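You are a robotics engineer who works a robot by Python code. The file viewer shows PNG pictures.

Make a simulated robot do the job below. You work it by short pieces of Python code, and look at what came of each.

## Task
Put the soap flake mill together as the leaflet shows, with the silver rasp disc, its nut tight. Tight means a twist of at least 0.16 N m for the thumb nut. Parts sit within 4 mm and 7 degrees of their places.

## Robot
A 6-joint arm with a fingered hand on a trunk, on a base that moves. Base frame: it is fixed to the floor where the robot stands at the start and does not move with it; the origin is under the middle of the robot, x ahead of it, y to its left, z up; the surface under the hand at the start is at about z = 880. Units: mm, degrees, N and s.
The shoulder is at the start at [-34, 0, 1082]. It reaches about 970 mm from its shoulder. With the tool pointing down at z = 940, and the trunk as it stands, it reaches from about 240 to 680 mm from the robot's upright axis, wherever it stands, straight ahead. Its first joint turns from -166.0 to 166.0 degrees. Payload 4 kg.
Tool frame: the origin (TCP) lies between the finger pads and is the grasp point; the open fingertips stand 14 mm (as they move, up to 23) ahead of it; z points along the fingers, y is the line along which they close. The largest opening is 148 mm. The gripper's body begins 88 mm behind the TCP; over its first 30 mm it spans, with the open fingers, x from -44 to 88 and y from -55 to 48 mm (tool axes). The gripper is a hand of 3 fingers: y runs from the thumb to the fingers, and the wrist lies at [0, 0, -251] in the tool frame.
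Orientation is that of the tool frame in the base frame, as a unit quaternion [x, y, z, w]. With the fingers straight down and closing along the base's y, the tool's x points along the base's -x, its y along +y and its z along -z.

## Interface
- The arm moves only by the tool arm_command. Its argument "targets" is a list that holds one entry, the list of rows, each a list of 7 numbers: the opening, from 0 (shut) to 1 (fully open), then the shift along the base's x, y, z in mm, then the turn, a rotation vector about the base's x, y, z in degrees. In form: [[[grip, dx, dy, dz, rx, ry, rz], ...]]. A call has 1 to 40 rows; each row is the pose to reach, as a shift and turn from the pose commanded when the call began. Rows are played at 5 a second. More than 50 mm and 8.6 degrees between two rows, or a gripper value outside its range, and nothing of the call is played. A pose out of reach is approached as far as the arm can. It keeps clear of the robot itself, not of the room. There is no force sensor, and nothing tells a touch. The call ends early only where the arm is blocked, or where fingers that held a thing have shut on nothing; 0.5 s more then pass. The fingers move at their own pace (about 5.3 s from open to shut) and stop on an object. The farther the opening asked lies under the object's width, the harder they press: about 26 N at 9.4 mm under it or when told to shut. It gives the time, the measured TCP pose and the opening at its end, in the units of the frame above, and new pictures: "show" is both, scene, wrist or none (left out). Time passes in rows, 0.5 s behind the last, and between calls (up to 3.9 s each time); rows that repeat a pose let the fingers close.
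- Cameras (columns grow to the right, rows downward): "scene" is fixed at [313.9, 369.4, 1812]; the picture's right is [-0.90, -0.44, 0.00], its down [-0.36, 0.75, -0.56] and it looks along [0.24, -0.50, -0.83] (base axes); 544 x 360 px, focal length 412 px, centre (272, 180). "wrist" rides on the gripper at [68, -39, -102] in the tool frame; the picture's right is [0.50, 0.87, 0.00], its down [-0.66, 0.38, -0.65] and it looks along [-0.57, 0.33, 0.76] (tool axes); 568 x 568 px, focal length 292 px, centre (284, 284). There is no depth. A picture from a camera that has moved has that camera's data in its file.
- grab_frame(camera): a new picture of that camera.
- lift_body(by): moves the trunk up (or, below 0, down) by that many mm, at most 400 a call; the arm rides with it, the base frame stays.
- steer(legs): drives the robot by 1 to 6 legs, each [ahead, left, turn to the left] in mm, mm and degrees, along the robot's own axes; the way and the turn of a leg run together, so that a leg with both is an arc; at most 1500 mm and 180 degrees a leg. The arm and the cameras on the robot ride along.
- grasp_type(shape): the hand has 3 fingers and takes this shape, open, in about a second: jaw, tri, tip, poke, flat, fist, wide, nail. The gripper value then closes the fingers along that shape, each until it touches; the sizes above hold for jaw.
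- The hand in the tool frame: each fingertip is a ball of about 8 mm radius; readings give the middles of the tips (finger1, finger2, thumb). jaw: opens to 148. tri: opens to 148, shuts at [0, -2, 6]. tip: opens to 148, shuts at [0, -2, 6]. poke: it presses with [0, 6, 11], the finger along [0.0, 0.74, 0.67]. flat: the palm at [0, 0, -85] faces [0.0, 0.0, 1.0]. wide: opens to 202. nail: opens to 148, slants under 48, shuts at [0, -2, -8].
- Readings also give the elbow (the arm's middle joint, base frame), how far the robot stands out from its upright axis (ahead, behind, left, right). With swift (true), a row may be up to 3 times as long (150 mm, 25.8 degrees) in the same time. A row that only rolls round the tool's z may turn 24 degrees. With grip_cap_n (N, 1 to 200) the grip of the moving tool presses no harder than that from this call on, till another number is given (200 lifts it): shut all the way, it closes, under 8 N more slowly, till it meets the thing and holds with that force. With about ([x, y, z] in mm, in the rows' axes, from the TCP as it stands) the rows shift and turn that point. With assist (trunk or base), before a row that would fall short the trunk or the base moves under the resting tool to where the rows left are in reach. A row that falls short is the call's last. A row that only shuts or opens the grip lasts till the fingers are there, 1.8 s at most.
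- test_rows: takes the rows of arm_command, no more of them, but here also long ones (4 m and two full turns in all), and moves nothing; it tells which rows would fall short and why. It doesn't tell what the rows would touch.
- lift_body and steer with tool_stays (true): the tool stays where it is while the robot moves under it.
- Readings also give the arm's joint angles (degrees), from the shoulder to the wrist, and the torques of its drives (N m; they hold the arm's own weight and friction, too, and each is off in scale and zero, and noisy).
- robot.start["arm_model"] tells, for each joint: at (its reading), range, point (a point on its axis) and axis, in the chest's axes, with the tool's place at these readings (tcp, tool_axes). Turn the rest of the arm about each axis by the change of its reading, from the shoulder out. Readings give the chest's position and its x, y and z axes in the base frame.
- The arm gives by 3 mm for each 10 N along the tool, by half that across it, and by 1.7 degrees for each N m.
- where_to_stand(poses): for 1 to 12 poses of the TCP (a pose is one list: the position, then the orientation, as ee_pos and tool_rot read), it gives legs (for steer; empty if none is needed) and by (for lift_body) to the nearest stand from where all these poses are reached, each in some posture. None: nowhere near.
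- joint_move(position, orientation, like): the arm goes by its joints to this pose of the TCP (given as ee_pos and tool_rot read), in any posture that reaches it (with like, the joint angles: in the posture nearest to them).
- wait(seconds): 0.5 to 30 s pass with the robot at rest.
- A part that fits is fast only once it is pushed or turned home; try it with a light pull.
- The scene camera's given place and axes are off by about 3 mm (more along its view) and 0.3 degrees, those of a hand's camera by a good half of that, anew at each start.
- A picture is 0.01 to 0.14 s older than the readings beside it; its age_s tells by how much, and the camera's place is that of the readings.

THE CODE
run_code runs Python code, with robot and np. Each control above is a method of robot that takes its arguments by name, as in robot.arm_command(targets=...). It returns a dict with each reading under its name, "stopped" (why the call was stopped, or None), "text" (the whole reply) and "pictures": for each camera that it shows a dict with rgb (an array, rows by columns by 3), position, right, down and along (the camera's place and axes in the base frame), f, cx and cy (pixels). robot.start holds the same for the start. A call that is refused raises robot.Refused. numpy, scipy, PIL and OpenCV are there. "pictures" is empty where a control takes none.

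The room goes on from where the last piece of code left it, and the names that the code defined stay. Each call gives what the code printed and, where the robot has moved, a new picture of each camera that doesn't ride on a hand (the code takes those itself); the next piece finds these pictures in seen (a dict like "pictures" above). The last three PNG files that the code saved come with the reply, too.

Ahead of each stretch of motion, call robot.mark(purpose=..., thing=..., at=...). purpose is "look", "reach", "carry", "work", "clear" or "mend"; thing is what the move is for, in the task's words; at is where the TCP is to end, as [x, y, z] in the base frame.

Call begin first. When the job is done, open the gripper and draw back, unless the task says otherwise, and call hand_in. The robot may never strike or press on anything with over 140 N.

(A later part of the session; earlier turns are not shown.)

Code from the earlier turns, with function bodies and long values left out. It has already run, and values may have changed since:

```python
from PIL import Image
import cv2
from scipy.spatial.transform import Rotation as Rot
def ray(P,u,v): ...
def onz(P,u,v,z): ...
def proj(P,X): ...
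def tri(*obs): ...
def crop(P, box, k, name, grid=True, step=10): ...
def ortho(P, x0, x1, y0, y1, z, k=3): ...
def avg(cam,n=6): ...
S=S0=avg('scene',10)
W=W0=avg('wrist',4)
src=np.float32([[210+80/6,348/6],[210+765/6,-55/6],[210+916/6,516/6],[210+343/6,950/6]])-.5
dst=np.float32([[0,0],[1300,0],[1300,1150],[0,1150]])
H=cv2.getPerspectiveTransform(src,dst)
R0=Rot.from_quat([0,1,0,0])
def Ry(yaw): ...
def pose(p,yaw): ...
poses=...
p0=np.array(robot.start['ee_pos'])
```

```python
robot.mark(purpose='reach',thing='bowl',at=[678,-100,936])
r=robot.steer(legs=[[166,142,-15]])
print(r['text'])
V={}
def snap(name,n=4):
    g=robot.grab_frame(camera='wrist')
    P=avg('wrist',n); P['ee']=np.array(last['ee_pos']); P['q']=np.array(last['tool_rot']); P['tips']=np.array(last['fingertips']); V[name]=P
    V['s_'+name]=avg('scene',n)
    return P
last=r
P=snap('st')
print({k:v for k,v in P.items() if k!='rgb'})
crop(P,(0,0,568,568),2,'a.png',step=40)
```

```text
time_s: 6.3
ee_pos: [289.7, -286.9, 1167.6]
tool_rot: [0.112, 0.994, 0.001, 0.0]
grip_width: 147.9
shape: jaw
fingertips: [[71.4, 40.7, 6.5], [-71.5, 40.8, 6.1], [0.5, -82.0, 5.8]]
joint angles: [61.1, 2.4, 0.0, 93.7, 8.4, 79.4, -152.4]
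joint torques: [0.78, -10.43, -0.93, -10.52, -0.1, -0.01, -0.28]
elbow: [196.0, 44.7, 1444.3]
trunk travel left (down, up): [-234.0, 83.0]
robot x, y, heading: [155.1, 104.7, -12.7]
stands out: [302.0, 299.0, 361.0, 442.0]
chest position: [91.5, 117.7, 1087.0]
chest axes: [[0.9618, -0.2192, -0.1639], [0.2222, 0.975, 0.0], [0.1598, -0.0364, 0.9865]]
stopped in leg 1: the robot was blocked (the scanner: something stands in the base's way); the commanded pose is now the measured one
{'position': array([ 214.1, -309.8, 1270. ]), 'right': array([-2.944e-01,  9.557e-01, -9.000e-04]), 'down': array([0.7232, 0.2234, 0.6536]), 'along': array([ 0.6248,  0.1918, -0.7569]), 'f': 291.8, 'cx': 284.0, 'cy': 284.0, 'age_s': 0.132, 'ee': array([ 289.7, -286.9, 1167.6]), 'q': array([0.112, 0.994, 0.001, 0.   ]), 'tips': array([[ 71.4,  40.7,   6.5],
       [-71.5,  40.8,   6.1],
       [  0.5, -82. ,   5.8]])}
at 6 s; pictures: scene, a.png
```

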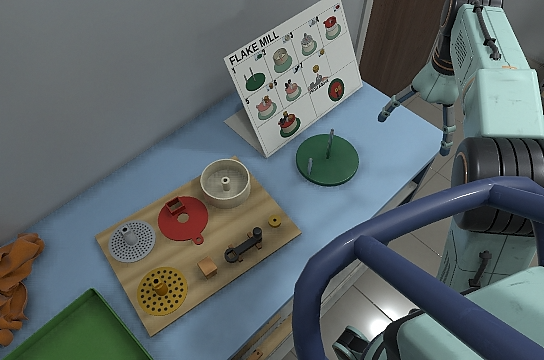

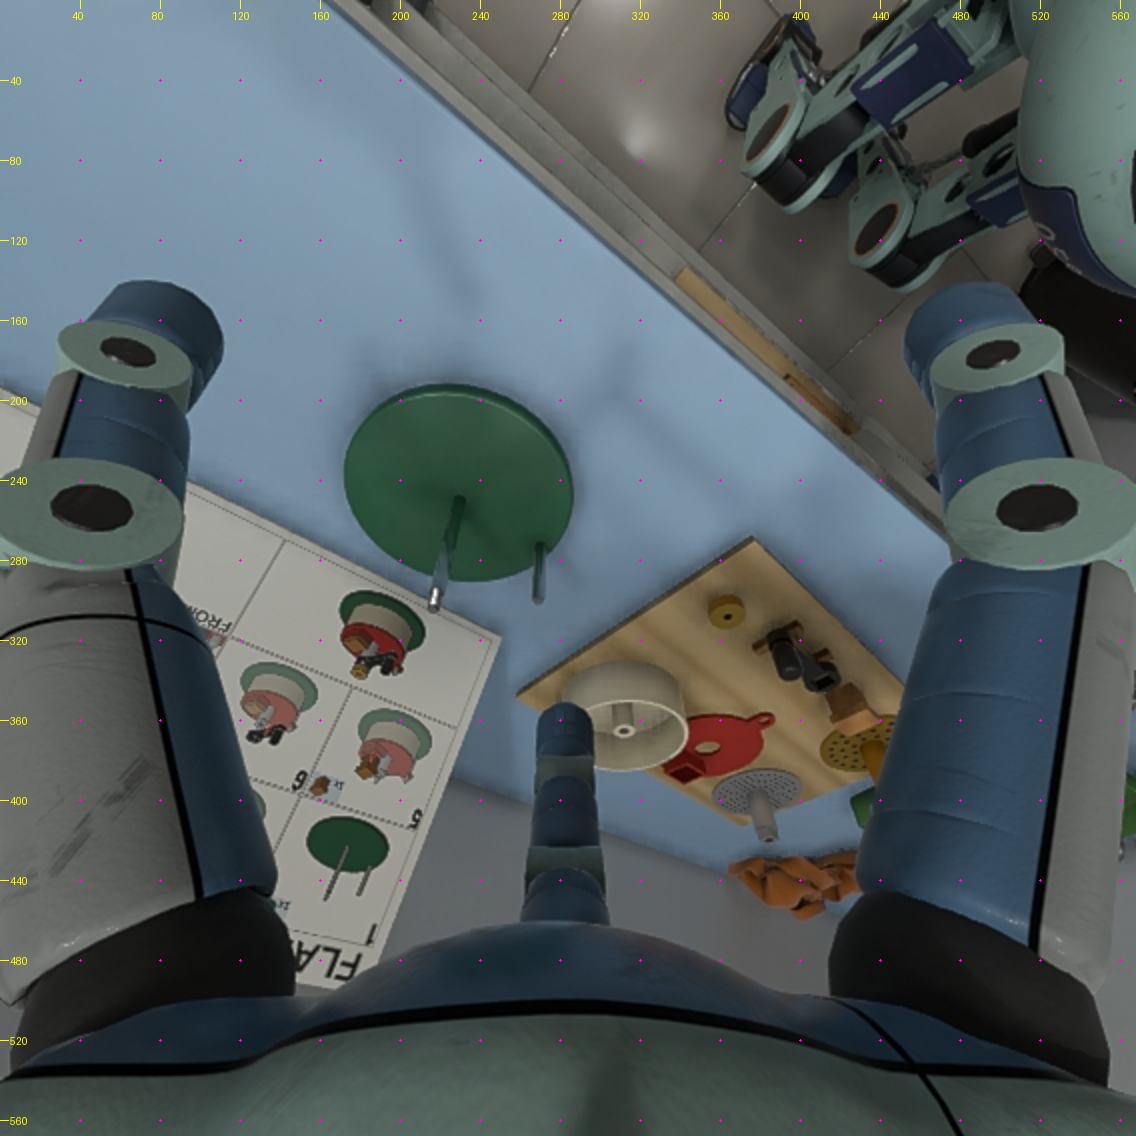

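```python
from scipy.interpolate import CubicSpline, PchipInterpolator
Cn=np.array([W0['right'],W0['down'],W0['along']]).T  # cam axes in base at start
# nominal camera in tool frame
a=np.array([-.5651,.3263,.7578]);a/=np.linalg.norm(a); rr=np.array([.5,.866025,0]); a-=rr*(a@rr); a/=np.linalg.norm(a); Ct=np.array([rr,np.cross(a,rr),a]).T
def toolR(P):
    C=np.array([P['right'],P['down'],P['along']]).T
    return Rot.from_matrix(C@Ct.T)
print((toolR(W0)*R0.inv()).as_rotvec(degrees=True),(toolR(V['st'])*R0.inv()).as_rotvec(degrees=True))
cmd=dict(p=np.array(last['ee_pos'],float),yaw=float((toolR(V['st'])*R0.inv()).as_rotvec(degrees=True)[2]),g=148.)
print(cmd)
def rows_abs(pts):
    return [[float(np.clip(q[4]/148,0,1)),*[float(x) for x in (np.array(q[:3])-cmd['p'])],0.,0.,float(q[3]-cmd['yaw'])] for q in pts]
def path(wps,v=35,w=7.5,n=None,ease=True):
    # wps: [x,y,z,yaw,grip]; smooth shape-preserving curve, eased speed; v mm/row peak, w deg/row peak
    Q=np.array([[*cmd['p'],cmd['yaw'],cmd['g']]]+[list(q) for q in wps],float)
    d=np.diff(Q,axis=0); c=np.maximum.reduce([np.linalg.norm(d[:,:3],axis=1)/v,np.abs(d[:,3])/w,np.full(len(d),1e-3)])
    s=np.r_[0,np.cumsum(c)]; f=PchipInterpolator(s,Q,axis=0)
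    N=n or max(2,int(np.ceil(s[-1]))+2)
    while True:
        wt=np.ones(N)
        if ease and N>=4: wt[0]=wt[-1]=.35; wt[1]=wt[-2]=.75
        pts=f(np.cumsum(wt)/wt.sum()*s[-1])
        dd=np.diff(np.vstack([Q[0],pts]),axis=0)
        if np.linalg.norm(dd[:,:3],axis=1).max()<48 and np.abs(dd[:,3]).max()<8.4: return pts
        N+=1
LOG=[]
def play(pts,quiet=False,**kw):
    global last
    pts=np.array(pts,float)
    r=robot.arm_command(targets=[rows_abs(pts)],**kw); last=r
    cmd['p']=pts[-1,:3].copy(); cmd['yaw']=float(pts[-1,3]); cmd['g']=float(pts[-1,4])
    rv=(Rot.from_quat(r['tool_rot'])*Ry(cmd['yaw']).inv()).as_rotvec(degrees=True)
    LOG.append((dict(cmd),{k:v for k,v in r.items() if k!='pictures'}))
    if not quiet:
        print('t',r['time_s'],'cmd',cmd['p'].round(1),round(cmd['yaw'],1),'err',(np.array(r['ee_pos'])-cmd['p']).round(1),'rot err',rv.round(2),'grip',r['grip_width'])
        print('  tips',r['fingertips'],'\n  J',r['joint angles'],'\n  T',r['joint torques'],'chest',r['chest position'])
    if r['stopped']: print('STOPPED',r['stopped'],'\n',r['text'])
    return r
def test(pts): print(robot.test_rows(targets=[rows_abs(np.array(pts,float))])['text'])
y0=cmd['yaw']
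test([[430,-270,1075,y0,148],[678,-100,936,y0,148],[678,-100,1080,y0,148],[476,-316,1085,y0,148],[476,-316,940,y0,148],[476,-316,1060,y0,148],[790,100,1000,y0,148],[813,125,975,y0,148],[813,125,930,y0,148]])
play(path([[360,-283,1110,y0,148],[435,-262,1072,y0,148]]))
P=snap('p1'); crop(P,(0,0,568,568),2,'a.png',step=40)
print((toolR(P)*R0.inv()).as_rotvec(degrees=True), toolR(P).inv().apply(P['position']-P['ee']))
```

```text
[-0.03038191  0.00315445 -0.00565937] [ -0.01503892  -0.09266794 -12.87778899]
{'p': array([ 289.7, -286.9, 1167.6]), 'yaw': -12.877788985904369, 'g': 148.0}
every row is in reach
fingertips at the last pose, as now bent (base frame): [[752.0, 181.0, 924.0], [890.0, 149.0, 924.0], [794.0, 45.0, 924.0]]
t 8.2 cmd [ 435. -262. 1072.] -12.9 err [-0.5  0.6  0.8] rot err [ 0.11 -0.01 -0.09] grip 147.9
  tips [[71.4, 40.7, 6.5], [-71.5, 40.8, 6.1], [0.5, -82.0, 5.8]] 
  J [40.5, 11.2, 0.0, 94.9, 6.5, 66.9, -132.7] 
  T [1.18, -14.51, -0.83, -9.91, -0.06, -0.03, -0.31] chest [91.6, 117.7, 1087.0]
[  0.1471079   -0.13641969 -12.86914084] [  68.41864226  -37.85899916 -101.24897813]
at 8 s; pictures: scene, a.png
```

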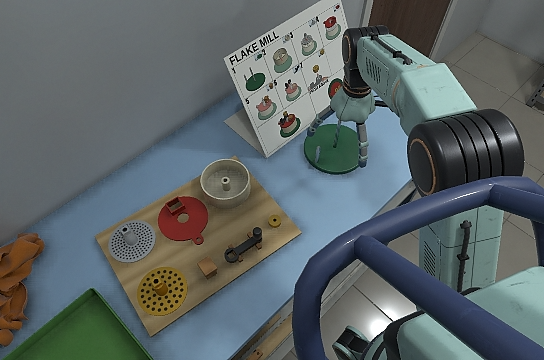

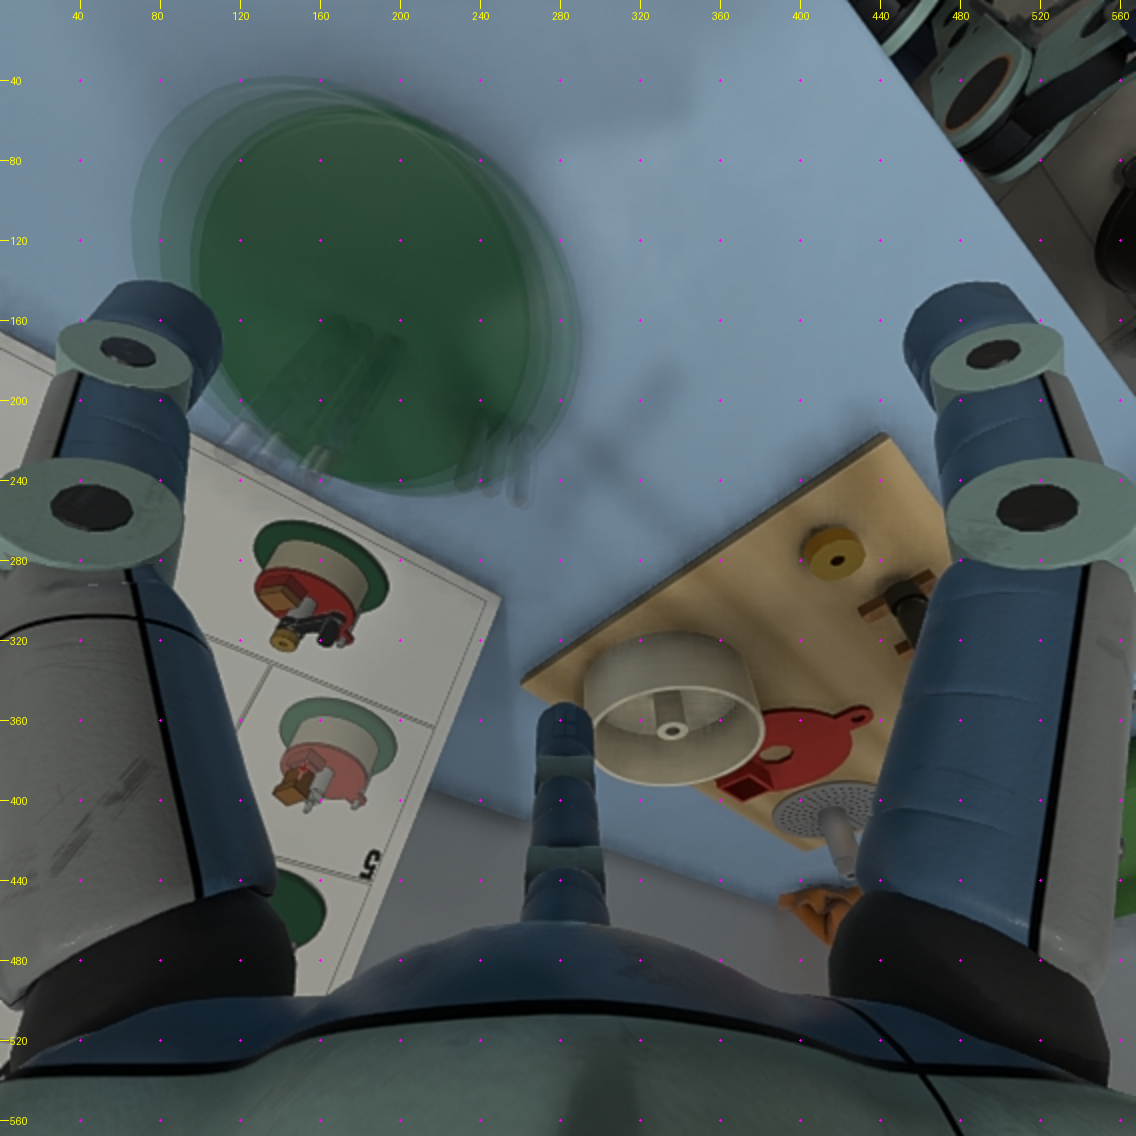

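```python
g=robot.grab_frame(camera='wrist'); print({k:v for k,v in g.items() if k!='pictures'})
A=g['pictures']['wrist']
P=snap('p1'); print(np.abs(A['rgb'].astype(int)-P['rgb']).max(), A['position'],P['position'])
crop(P,(0,0,568,568),2,'a.png',step=40)
crop(V['s_p1'],(285,105,385,195),11,'b.png')
print(LOG[-1][1]['text'])
```

```text
{'stopped': None, 'text': 'taken', 'taken': ''}
16 [ 359.1 -283.3 1173.8] [ 359.1 -283.3 1173.8]
time_s: 8.2
ee_pos: [434.5, -261.4, 1072.8]
tool_rot: [0.113, 0.994, 0.001, 0.0]
grip_width: 147.9
shape: jaw
fingertips: [[71.4, 40.7, 6.5], [-71.5, 40.8, 6.1], [0.5, -82.0, 5.8]]
joint angles: [40.5, 11.2, 0.0, 94.9, 6.5, 66.9, -132.7]
joint torques: [1.18, -14.51, -0.83, -9.91, -0.06, -0.03, -0.31]
elbow: [242.1, 9.4, 1421.8]
joints allow a turn about the tool's z of: [300.0, -40.0]
trunk travel left (down, up): [-234.0, 83.0]
robot x, y, heading: [155.1, 104.7, -12.7]
stands out: [438.0, 299.0, 361.0, 385.0]
chest position: [91.6, 117.7, 1087.0]
chest axes: [[0.9618, -0.2192, -0.164], [0.2222, 0.975, 0.0], [0.1599, -0.0364, 0.9865]]
at 8 s; pictures: a.png, b.png
```

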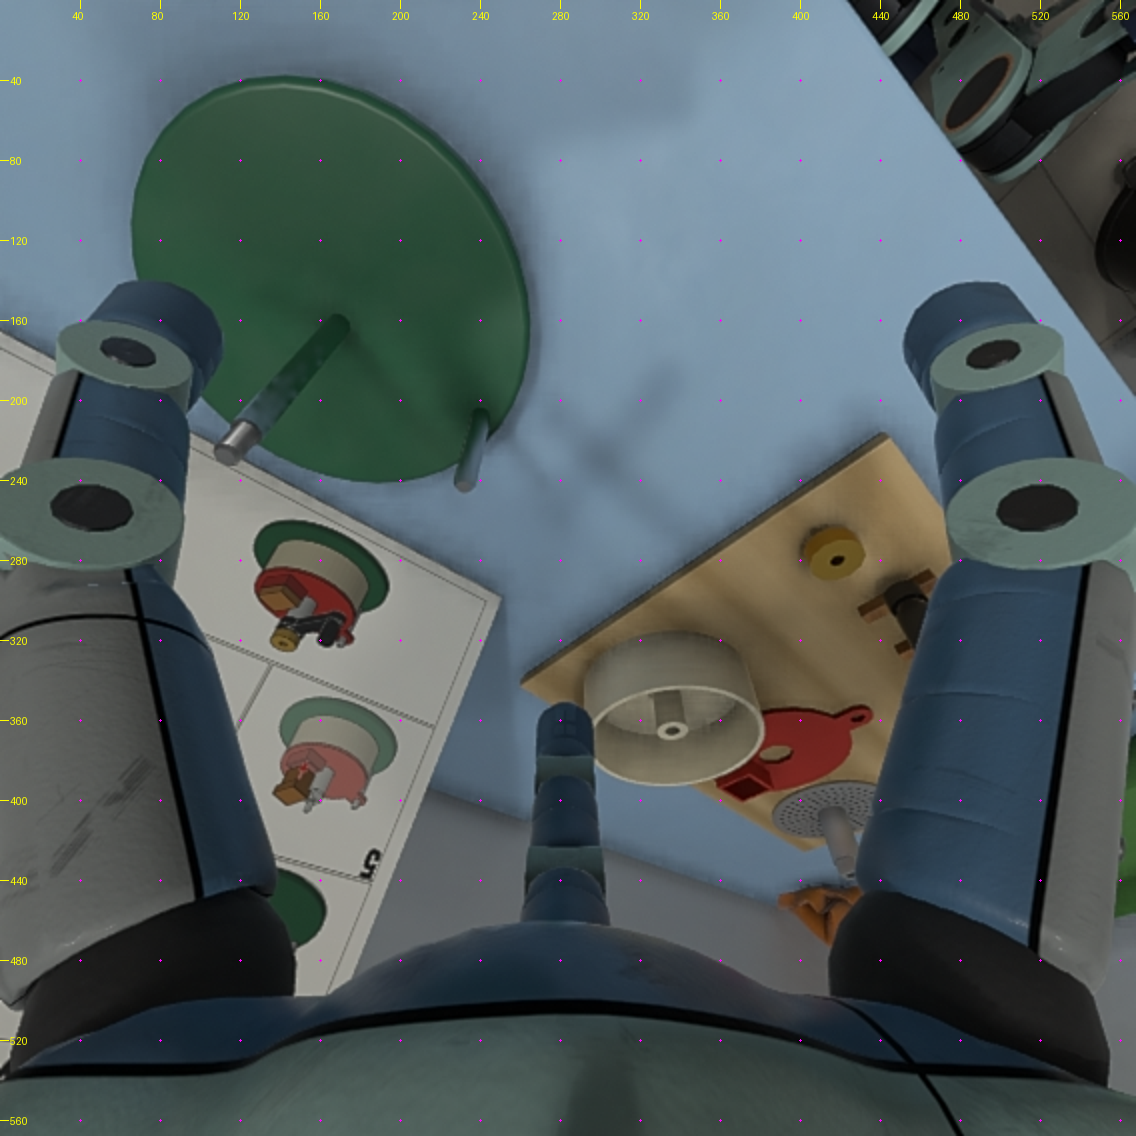

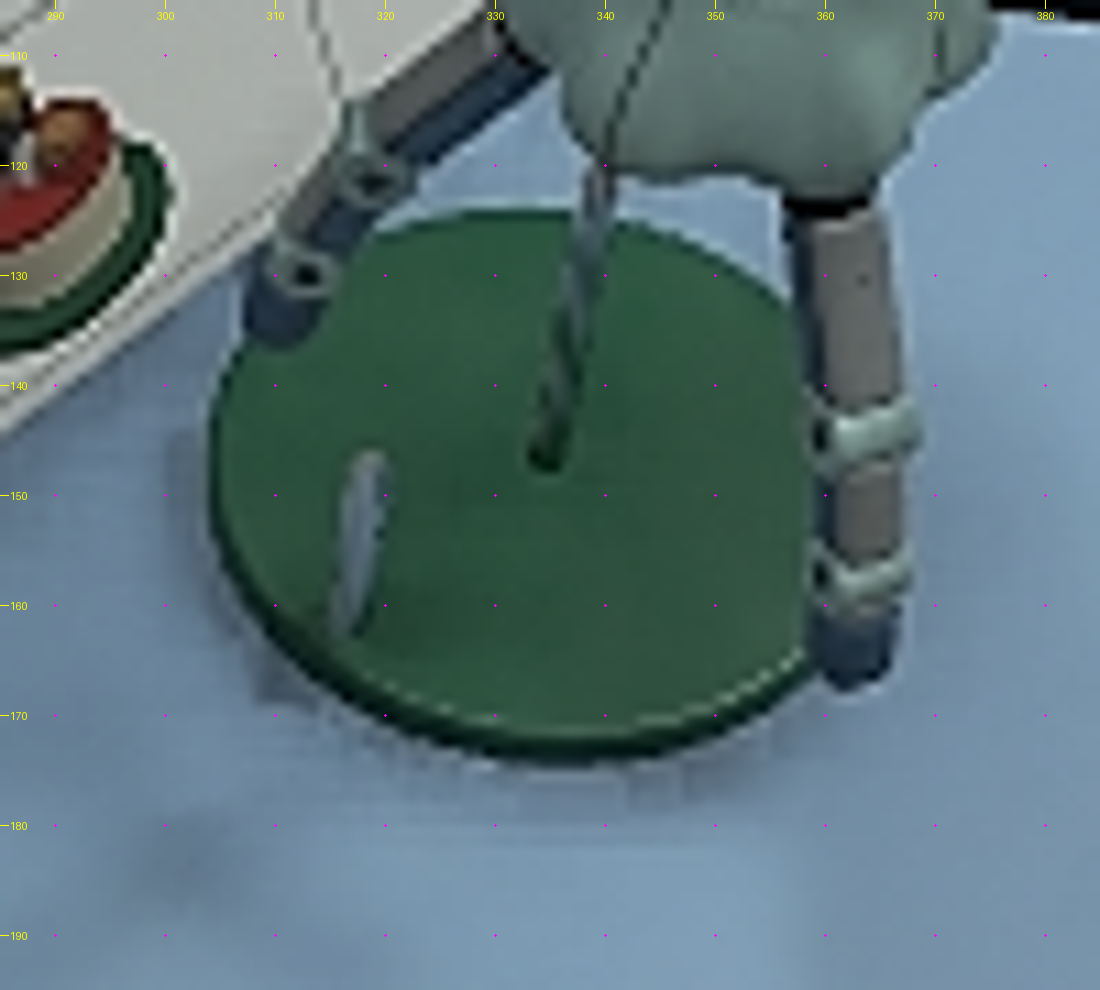

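```python
from scipy.optimize import least_squares
from scipy.ndimage import map_coordinates, gaussian_filter1d
from PIL import ImageDraw
V['w0']=W0; V['s0']=S0
def circ(cx,cy,z,r,a0=0,a1=360,n=72):
    a=np.radians(np.linspace(a0,a1,n,endpoint=(a1-a0)<360))
    return np.stack([cx+r*np.cos(a),cy+r*np.sin(a),np.full(n,z)],-1),np.stack([-np.sin(a),np.cos(a),0*a],-1)
def seg(A,B,n=10,m=.12):
    A=np.array(A,float);B=np.array(B,float);t=np.linspace(m,1-m,n)[:,None]
    return A+(B-A)*t,np.tile((B-A)/np.linalg.norm(B-A),(n,1))
def cat(*cs): return np.vstack([c[0] for c in cs]),np.vstack([c[1] for c in cs])
def rectc(cx,cy,z,a,b,th):
    c,s=np.cos(np.radians(th)),np.sin(np.radians(th))
    return np.array([[cx+c*i*a/2-s*j*b/2,cy+s*i*a/2+c*j*b/2,z] for i,j in [(1,-1),(1,1),(-1,1),(-1,-1)]])
def rect(cx,cy,z,a,b,th,n=10,sides=(0,1,2,3)):
    K=rectc(cx,cy,z,a,b,th); return cat(*[seg(K[i],K[(i+1)%4],n) for i in sides])
def cylsides(P,cx,cy,z0,z1,r,n=15):
    d=np.array(P['position'][:2])-[cx,cy]; D=np.linalg.norm(d); a=np.arctan2(d[1],d[0]); b=np.arccos(min(r/D,1))
    return cat(*[seg([cx+r*np.cos(t),cy+r*np.sin(t),z0],[cx+r*np.cos(t),cy+r*np.sin(t),z1],n,0) for t in (a+b,a-b)])
def camaz(P,cx,cy): return np.degrees(np.arctan2(P['position'][1]-cy,P['position'][0]-cx))
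def near(P,cx,cy,z,r,h=70,n=30): a=camaz(P,cx,cy); return circ(cx,cy,z,r,a-h,a+h,n)
def far(P,cx,cy,z,r,h=90,n=30): a=camaz(P,cx,cy)+180; return circ(cx,cy,z,r,a-h,a+h,n)
def edges(P,X,T,rng,thr=5):
    uv=proj(P,X); t=proj(P,X+T*.1)-uv; t/=np.linalg.norm(t,axis=1)[:,None]+1e-12; nn=np.stack([t[:,1],-t[:,0]],-1)
    s=np.arange(-rng-1,rng+1.01,.125); pts=uv[:,None]+nn[:,None]*s[None,:,None]-.5
    if '_f' not in P:
        from scipy.ndimage import spline_filter
        P['_f']=[spline_filter(P['rgb'][...,c].astype(float)) for c in range(3)]
    val=np.stack([map_coordinates(P['_f'][c],[pts[...,1],pts[...,0]],order=3,prefilter=False,mode='nearest') for c in range(3)],-1)
    g=np.linalg.norm(gaussian_filter1d(val,3,axis=1,order=1),axis=-1)*8
    pk=(g[:,1:-1]>=g[:,:-2])&(g[:,1:-1]>g[:,2:])&(np.abs(s[1:-1])<=rng)
    sc=g[:,1:-1]*pk*np.exp(-.5*(s[1:-1]/(rng*.8))**2); i=sc.argmax(1)+1
    gi=g[np.arange(len(i)),i]; h,w=P['rgb'].shape[:2]
    ok=(sc.max(1)>0)&(gi>thr)&(uv[:,0]>2)&(uv[:,0]<w-2)&(uv[:,1]>2)&(uv[:,1]<h-2)
    if 'mask' in P: ok&=~P['mask'][np.clip(uv[:,1].astype(int),0,h-1),np.clip(uv[:,0].astype(int),0,w-1)]
    return uv+nn*s[i][:,None],nn,ok
def fit(model,x0,views,fixed=(),rngs=(3,2,1.2,1.0),thr=5,verbose=True):
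    x=dict(x0); keys=[k for k in x if k not in fixed]; Ps=[V[v] if isinstance(v,str) else v for v in views]
    for rng in rngs:
        E=[edges(P,*model(x,P),rng,thr) for P in Ps]
        def res(v,split=False):
            xx={**x,**dict(zip(keys,v))}
            o=[(((proj(P,model(xx,P)[0])-e)*n).sum(1))[ok] for P,(e,n,ok) in zip(Ps,E)]
            return o if split else np.concatenate(o)
        s=least_squares(res,[x[k] for k in keys],loss='cauchy',f_scale=.25*rng); x.update(zip(keys,map(float,s.x)))
    if verbose: print({k:round(v,2) for k,v in x.items()},[(len(o),round(float(np.median(np.abs(o))),2)) if len(o) else 0 for o in res(s.x,True)])
    return x
def over(P,X,name=None,pad=12,size=900,box=None):
    P=V[P] if isinstance(P,str) else P
    uv=proj(P,X); h,w=P['rgb'].shape[:2]
    box=box or (int(max(0,uv[:,0].min()-pad)),int(max(0,uv[:,1].min()-pad)),int(min(w,uv[:,0].max()+pad)),int(min(h,uv[:,1].max()+pad)))
    k=max(1,int(size/max(box[2]-box[0],box[3]-box[1]))); im=crop(P,box,k,None,grid=False); d=ImageDraw.Draw(im)
    for u,v in uv: x,y=(u-box[0])*k,(v-box[1])*k; d.ellipse([x-1,y-1,x+1,y+1],fill=(0,255,255))
    if name: im.save(name)
    return im
def show(model,x,views,name,size=600,pad=10):
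    ims=[over(v,model(x,V[v] if isinstance(v,str) else v)[0],size=size,pad=pad) for v in views]; nc=min(2,len(ims))
    o=Image.new('RGB',(size*nc,size*((len(ims)+1)//2)))
    for i,m in enumerate(ims): o.paste(m,(size*(i%2),size*(i//2)))
    o.save(name)
def m_bowl(x,P): return cat(far(P,x['x'],x['y'],x['z'],x['r'],100,50),near(P,x['x'],x['y'],x['z'],x['r']-x['t'],80,40),near(P,x['x'],x['y'],x['z0'],x['r'],60),circ(x['x'],x['y'],x['zt'],x['rt'],n=24),circ(x['x'],x['y'],x['zt'],x['rh'],n=16))
print(tri((S0,225.4,180.1),(V['p1'],336.3,365),(V['st'],312,365.3)))
bw=fit(m_bowl,dict(x=678,y=-104,z=942,r=62.5,t=2.5,z0=890,zt=936,rt=11,rh=5),['s0','st','p1','w0'])
show(m_bowl,bw,['s0','st','p1','w0'],'a.png')
def m_base(x,P):
    px,py=x['x']+x['d']*np.cos(np.radians(x['a'])),x['y']+x['d']*np.sin(np.radians(x['a']))
    return cat(far(P,x['x'],x['y'],x['z'],x['r'],80,40),near(P,x['x'],x['y'],x['z0'],x['r'],45),cylsides(P,x['x'],x['y'],x['z']+15,x['zt']-3,x['rp'],25),far(P,x['x'],x['y'],x['zt'],x['rp'],60,8),cylsides(P,px,py,x['z']+15,x['zp']-5,x['rq'],12),far(P,px,py,x['zp'],x['rq'],60,6))
b0=fit(m_base,dict(x=476.5,y=-315.7,z=897,r=85,z0=884,zt=1015,rp=4,d=75,a=70.5,zp=962,rq=4),['s0','st','w0'])
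print(tri((V['s_p1'],334.6,146.5),(V['p1'],168.5,162.5)))
b1=fit(m_base,{**b0,'x':474,'y':-361},['s_p1','p1'],rngs=(5,3,2,1.2,1))
show(m_base,b1,['s_p1','p1'],'b.png')
crop(V['p1'],(90,250,230,420),7,None,grid=False).rotate(205,expand=True,resample=Image.BICUBIC).save('c.png')
```

```text
(array([ 678.6, -107.4,  935.7]), [0.9, 1.1, 1.2])
{'x': 680.27, 'y': -105.14, 'z': 942.73, 'r': 60.52, 't': -0.39, 'z0': 892.45, 'zt': 933.54, 'rt': 8.07, 'rh': 7.53} [(160, 0.28), (143, 0.39), (126, 0.27), (103, 0.44)]
{'x': 477.03, 'y': -315.17, 'z': 902.52, 'r': 83.76, 'z0': 880.4, 'zt': 1010.61, 'rp': 4.43, 'd': 74.98, 'a': 70.64, 'zp': 961.33, 'rq': 4.36} [(156, 0.26), (147, 0.36), (147, 0.28)]
(array([ 471.7, -354. ,  908.6]), [1.2, 1.2])
{'x': 471.7, 'y': -353.86, 'z': 909.06, 'r': 82.13, 'z0': 887.7, 'zt': 1019.58, 'rp': 0.74, 'd': 70.62, 'a': 69.93, 'zp': 966.66, 'rq': 2.6} [(156, 0.32), (103, 0.21)]
at 8 s; pictures: a.png, b.png, c.png
```

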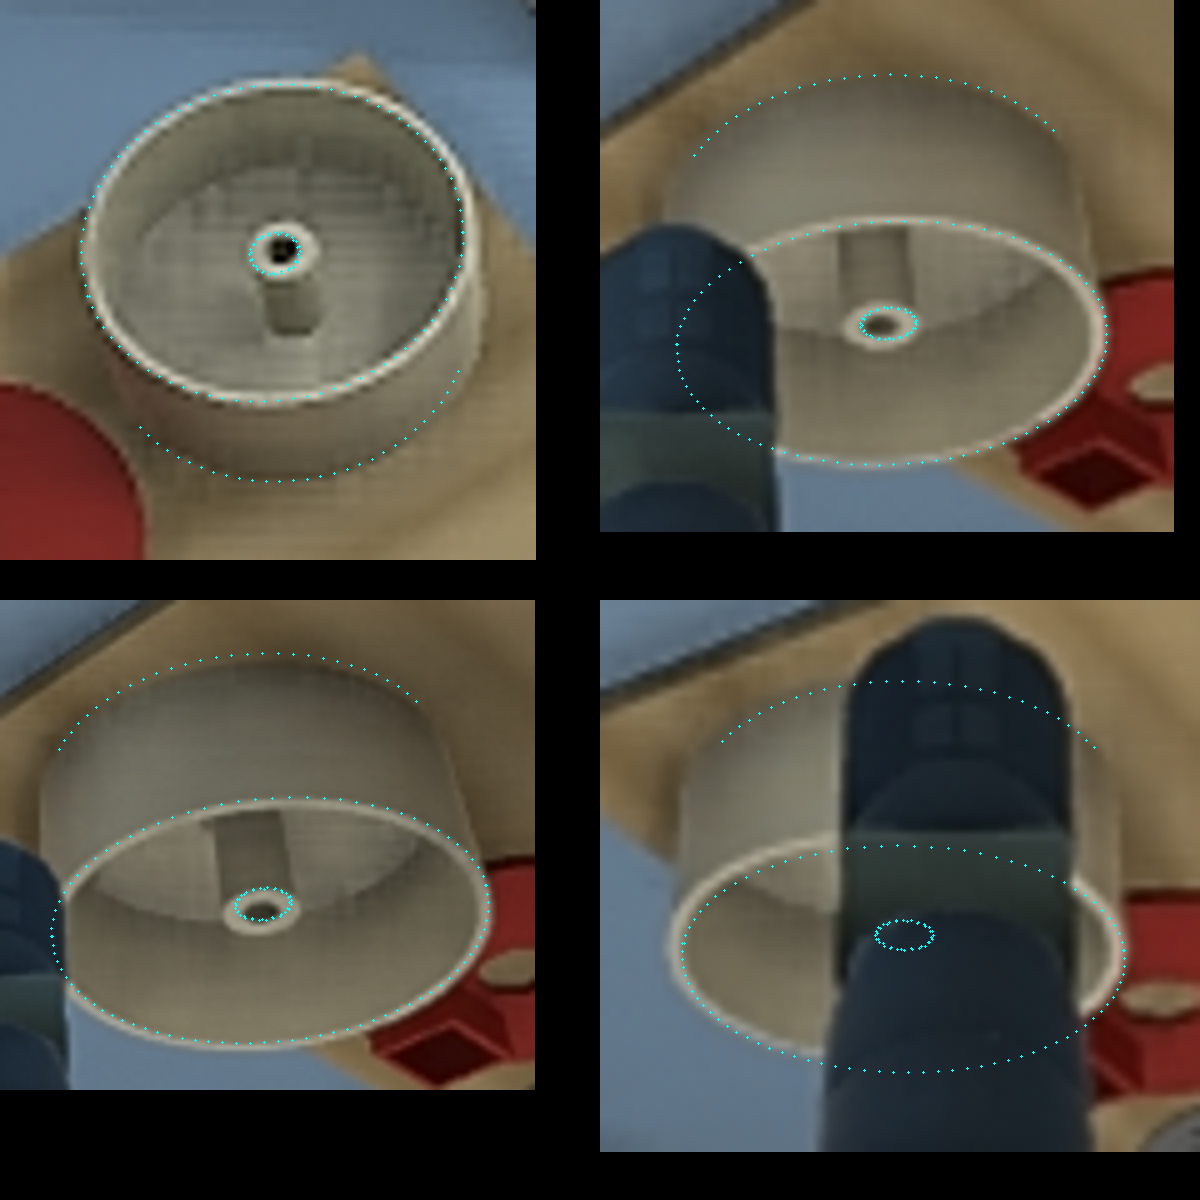

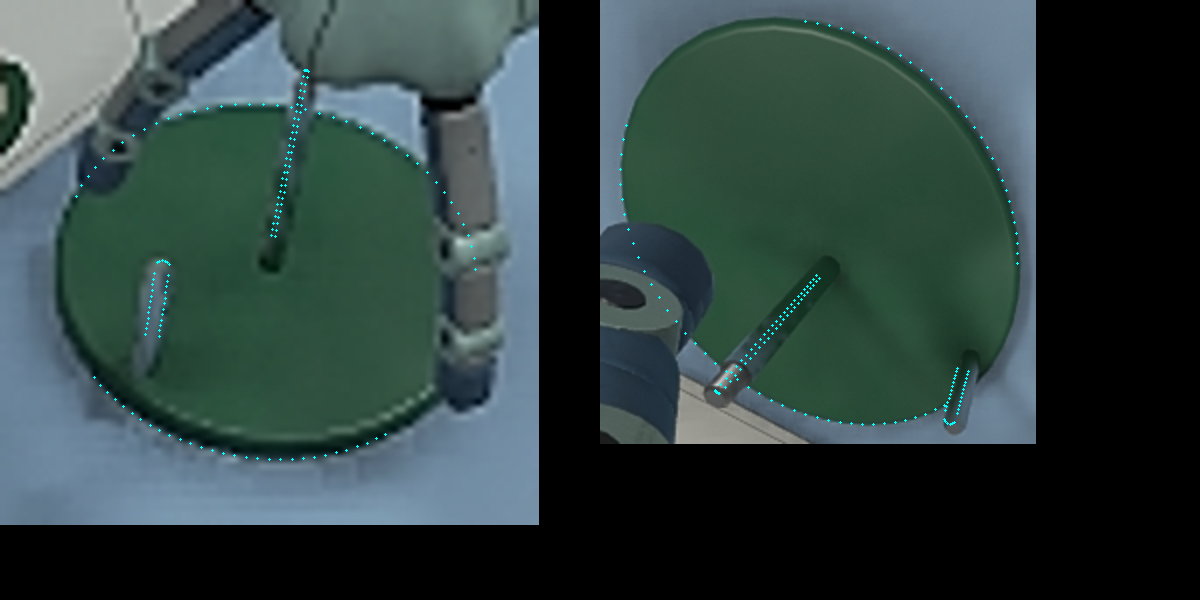

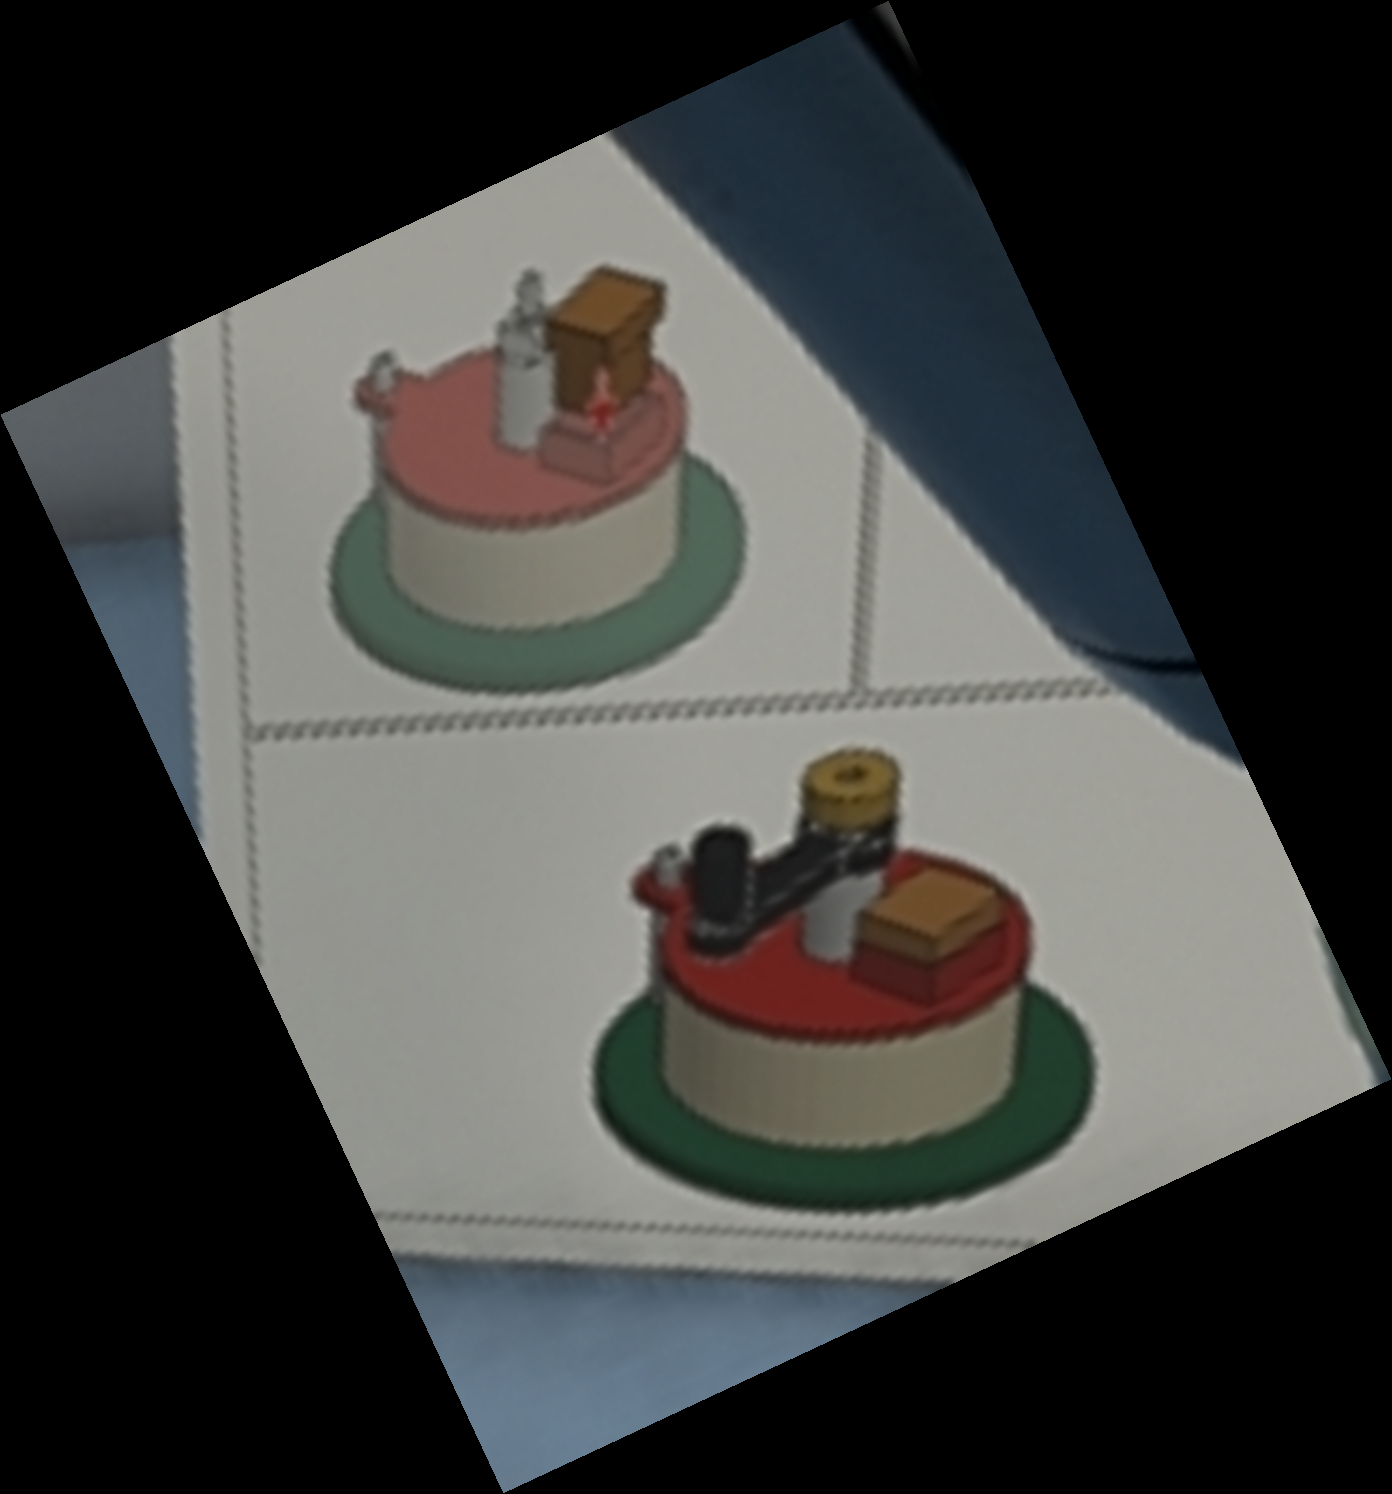

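```python
play(path([[570,-172,1045,y0,148],[679,-106,988,y0,148]]))
P=snap('p2'); crop(P,(0,0,568,568),2,'a.png',step=40)
print((toolR(P)*R0.inv()).as_rotvec(degrees=True), toolR(P).inv().apply(P['position']-P['ee']))
```

```text
t 11.0 cmd [ 679. -106.  988.] -12.9 err [-1.1  0.5 -1.1] rot err [ 0.11 -0.01  0.02] grip 147.9
  tips [[71.4, 40.7, 6.5], [-71.5, 40.8, 6.1], [0.5, -82.0, 5.8]] 
  J [9.0, 30.3, 0.0, 74.9, 1.6, 65.6, -99.5] 
  T [0.41, -20.29, -0.68, -9.73, -0.01, -0.03, -0.33] chest [91.4, 117.7, 1087.0]
[ 1.07826054e-02 -1.22909370e-01 -1.28007242e+01] [  68.48609369  -38.33192459 -103.96080285]
at 11 s; pictures: scene, a.png
```

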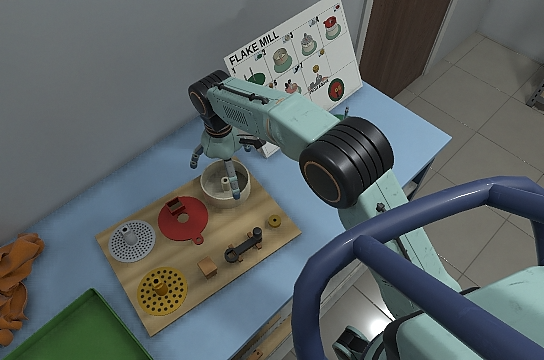

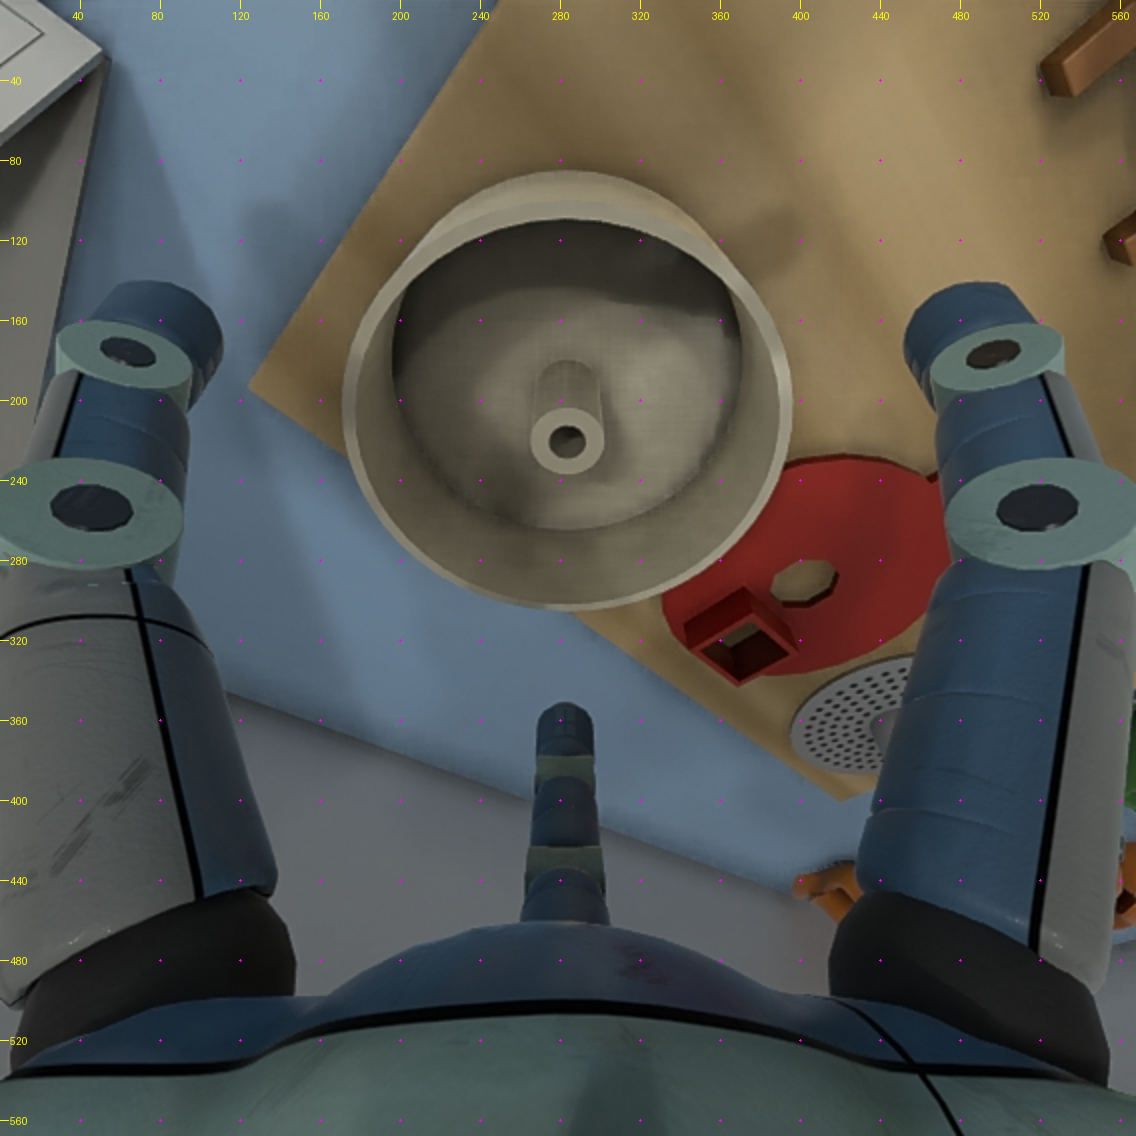

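```python
CAMT=np.array([68,-39.26,-102.])
def handmask():
    im=Image.new('L',(568,568),0); d=ImageDraw.Draw(im)
    d.polygon([(0,225),(22,222),(24,165),(55,136),(95,136),(116,165),(100,210),(98,290),(122,340),(142,430),(152,490),(200,480),(255,458),(262,350),(282,346),(302,350),(310,458),(380,480),(410,490),(410,450),(425,430),(445,340),(468,285),(462,205),(447,175),(465,137),(510,136),(537,165),(545,222),(568,228),(568,568),(0,568)],fill=1)
    return np.array(im).astype(bool)
HM=handmask()
for n in ['w0','st','p1','p2']: V[n]['mask']=HM
V['w0']['ee']=np.array(robot.start['ee_pos']); V['w0']['q']=np.array(robot.start['tool_rot'])
V['p1']['cmd']=(np.array([435,-262,1072.]),y0); V['p2']['cmd']=(np.array([679,-106,988.]),y0)
CAL=dict(w=np.zeros(6),s=np.zeros(6))
def prep(P):
    if 'raw' in P: return
    P['raw']={k:np.array(P[k],float) for k in ('position','right','down','along')}; P['d']=np.zeros(6)
    if 'ee' in P:
        Rc=toolR(P); pc=P['position']-Rc.apply(CAMT)
        P['Rt']=Rot.concatenate([Rc,Rot.from_quat(P['q'])]).mean(); P['pt']=(pc+P['ee'])/2
        if 'cmd' in P: print('cam-cmd',(pc-P['cmd'][0]).round(1),(Rc*Ry(P['cmd'][1]).inv()).as_rotvec(degrees=True).round(2),'ee-cmd',(P['ee']-P['cmd'][0]).round(1))
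def setcam(P,cal=None,d=None):
    cal=cal or CAL; d=P['d'] if d is None else d
    if 'ee' in P:
        R=Rot.from_rotvec(np.radians(d[3:])).as_matrix()@P['Rt'].as_matrix(); p=P['pt']+d[:3]
        C=R@Rot.from_rotvec(np.radians(cal['w'][3:])).as_matrix()@Ct; o=p+R@(CAMT+cal['w'][:3]); P['tcp']=p; P['R']=R
    else:
        r=P['raw']; C=Rot.from_rotvec(np.radians(cal['s'][3:])).as_matrix()@np.array([r['right'],r['down'],r['along']]).T; o=r['position']+cal['s'][:3]
    P['position']=o; P['right'],P['down'],P['along']=C.T
for P in V.values(): prep(P); setcam(P)
def snap(name,n=3,mask=None):
    robot.grab_frame(camera='wrist')
    V['s_'+name]=avg('scene',n)
    P=avg('wrist',n); P['ee']=np.array(last['ee_pos']); P['q']=np.array(last['tool_rot']); P['tips']=np.array(last['fingertips']); P['cmd']=(cmd['p'].copy(),cmd['yaw']); P['J']=last['joint angles']; V[name]=P
    if mask is not None: P['mask']=mask
    for Q in (P,V['s_'+name]): prep(Q); setcam(Q)
    return P
OBJ={}; PTS={}
def BA(rngs=(1.5,1.0),objs=None,verbose=True):
    from scipy.sparse import lil_matrix
    objs=list(OBJ) if objs is None else objs
    vs=sorted({v for o in objs for v in OBJ[o]['views']}|{v for p in PTS.values() for v in p['obs']})
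    wv=[v for v in vs if 'ee' in V[v]]
    for rng in rngs:
        x=[*CAL['w'],*CAL['s']]; iv={}; io={}; ip={}
        for v in wv: iv[v]=len(x); x+=list(V[v]['d'])
        for o in objs:
            ks=[k for k in OBJ[o]['x'] if k not in OBJ[o].get('fixed',())]; io[o]=(len(x),ks); x+=[OBJ[o]['x'][k] for k in ks]
        for n,p in PTS.items(): ip[n]=len(x); x+=list(tri(*[(V[v],*uv) for v,uv in p['obs'].items()])[0])
        E={(o,v):edges(V[v],*OBJ[o]['m'](OBJ[o]['x'],V[v]),rng) for o in objs for v in OBJ[o]['views']}
        def put(x):
            CAL['w']=x[:6].copy();CAL['s']=x[6:12].copy()
            for v in wv: V[v]['d']=x[iv[v]:iv[v]+6].copy()
            for v in vs: setcam(V[v])
            for o,(i,ks) in io.items(): OBJ[o]['x'].update(zip(ks,map(float,x[i:i+len(ks)])))
            for n,i in ip.items(): PTS[n]['X']=x[i:i+3].copy()
        def res(x,rep=False):
            put(x); out=[x[:6]/[1.5,1.5,1.5,.18,.18,.18],x[6:12]/[3,3,4,.3,.3,.3]]
            for v in wv: out.append(V[v]['d']/V[v].get('sig',[.5,.5,.5,.07,.07,.07]))
            for (o,v),(e,n,ok) in E.items():
                r=(((proj(V[v],OBJ[o]['m'](OBJ[o]['x'],V[v])[0])-e)*n).sum(1))[ok]; c=.3*rng
                out.append(np.sign(r)*c*np.sqrt(np.log1p((r/c)**2))/.8)
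                if rep and len(r): print(f'{o}/{v}:{len(r)}:{np.median(np.abs(r)):.2f}',end=' ')
            for n,p in PTS.items():
                for v,uv in p['obs'].items():
                    r=proj(V[v],p['X'])[0]-uv; out.append(r/.4)
                    if rep and np.abs(r).max()>.6: print(n,v,r.round(1),end=' ')
            return np.concatenate(out)
        s=least_squares(res,np.array(x,float),method='lm',max_nfev=25*len(x),ftol=1e-5); put(s.x)
    for P in V.values(): setcam(P)
    if verbose:
        res(s.x,True); cov=np.linalg.pinv(s.jac.T@s.jac); sd=np.sqrt(np.diag(cov))
        print('\nwrist',CAL['w'].round(2),'sd',sd[:6].round(2),'scene',CAL['s'].round(2))
        for v in wv: print(v,V[v]['d'].round(2),(V[v]['tcp']-V[v]['cmd'][0]).round(2) if 'cmd' in V[v] else '')
        for o in objs: print(o,{k:round(v,2) for k,v in OBJ[o]['x'].items()})
        for n,p in PTS.items(): print(n,p['X'].round(1),end='; ')
        print()
PTS['bowlhole']=dict(obs={'s0':(225.4,180.1),'p1':(336.3,365.3),'st':(312,365.3),'p2':(283.7,220.8)})
PTS['bc2']=dict(obs={'s0':(234.8,155.4),'w0':(227.3,366.8),'st':(258,346.5),'p1':(260,341.5),'p2':(123.7,193)})
PTS['bc1']=dict(obs={'s0':(301.8,232.2),'w0':(346.7,320.0),'st':(376.3,270),'p1':(444.3,217.5)})
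PTS['nut']=dict(obs={'s0':(274.7,220),'w0':(330,349),'st':(363.8,308.3),'p1':(418.8,280.3)})
PTS['silver']=dict(obs={'s0':(124.9,229.5),'w0':(327,442),'st':(384.5,418.5)})
PTS['lidhole']=dict(obs={'s0':(183,217.6),'w0':(308,399),'st':(353.8,374.3),'p1':(387.8,376.8),'p2':(402.5,291.7)})
PTS['post0']=dict(obs={'s0':(332.4,130.0),'w0':(212.5,340.3),'st':(216.6,303.2)})
BA(rngs=(1,))
crop(V['p2'],(250,170,320,245),14,'a.png'); crop(V['p1'],(95,145,260,255),7,'b.png'); crop(V['p2'],(325,220,480,400),6,'c.png')
```

```text
cam-cmd [-0.6  2.1  0.1] [ 0.13 -0.15  0.01] ee-cmd [-0.5  0.6  0.8]
cam-cmd [-1.4  1.5  0.9] [-0.   -0.12  0.08] ee-cmd [-1.1  0.5 -1.1]
bc2 st [-0.3  1. ] 
wrist [ 0.02 -0.23  0.09 -0.26 -0.34 -0.2 ] sd [1.39 1.4  1.46 0.14 0.12 0.1 ] scene [ 1.12  0.09  0.69  0.1  -0.13  0.25]
p1 [ 0.03  0.09 -0.2  -0.    0.01  0.02] [-0.52  1.42  0.23]
p2 [-0.04 -0.33 -0.31  0.01  0.01 -0.03] [-1.28  0.67 -0.43]
st [-0.1   0.13  0.38  0.01 -0.06  0.03] 
w0 [ 0.08  0.11  0.11  0.02 -0.02  0.01] 
bowlhole [ 683.3 -103.6  936.8]; bc2 [ 719.5 -210.4  891.7]; bc1 [453.5 -75.1 893.9]; nut [524.5 -66.  913.7]; silver [814.4 130.1 958.1]; lidhole [737.4  22.5 901.5]; post0 [ 482.1 -313.  1015.6];
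at 11 s; pictures: a.png, b.png, c.png
```

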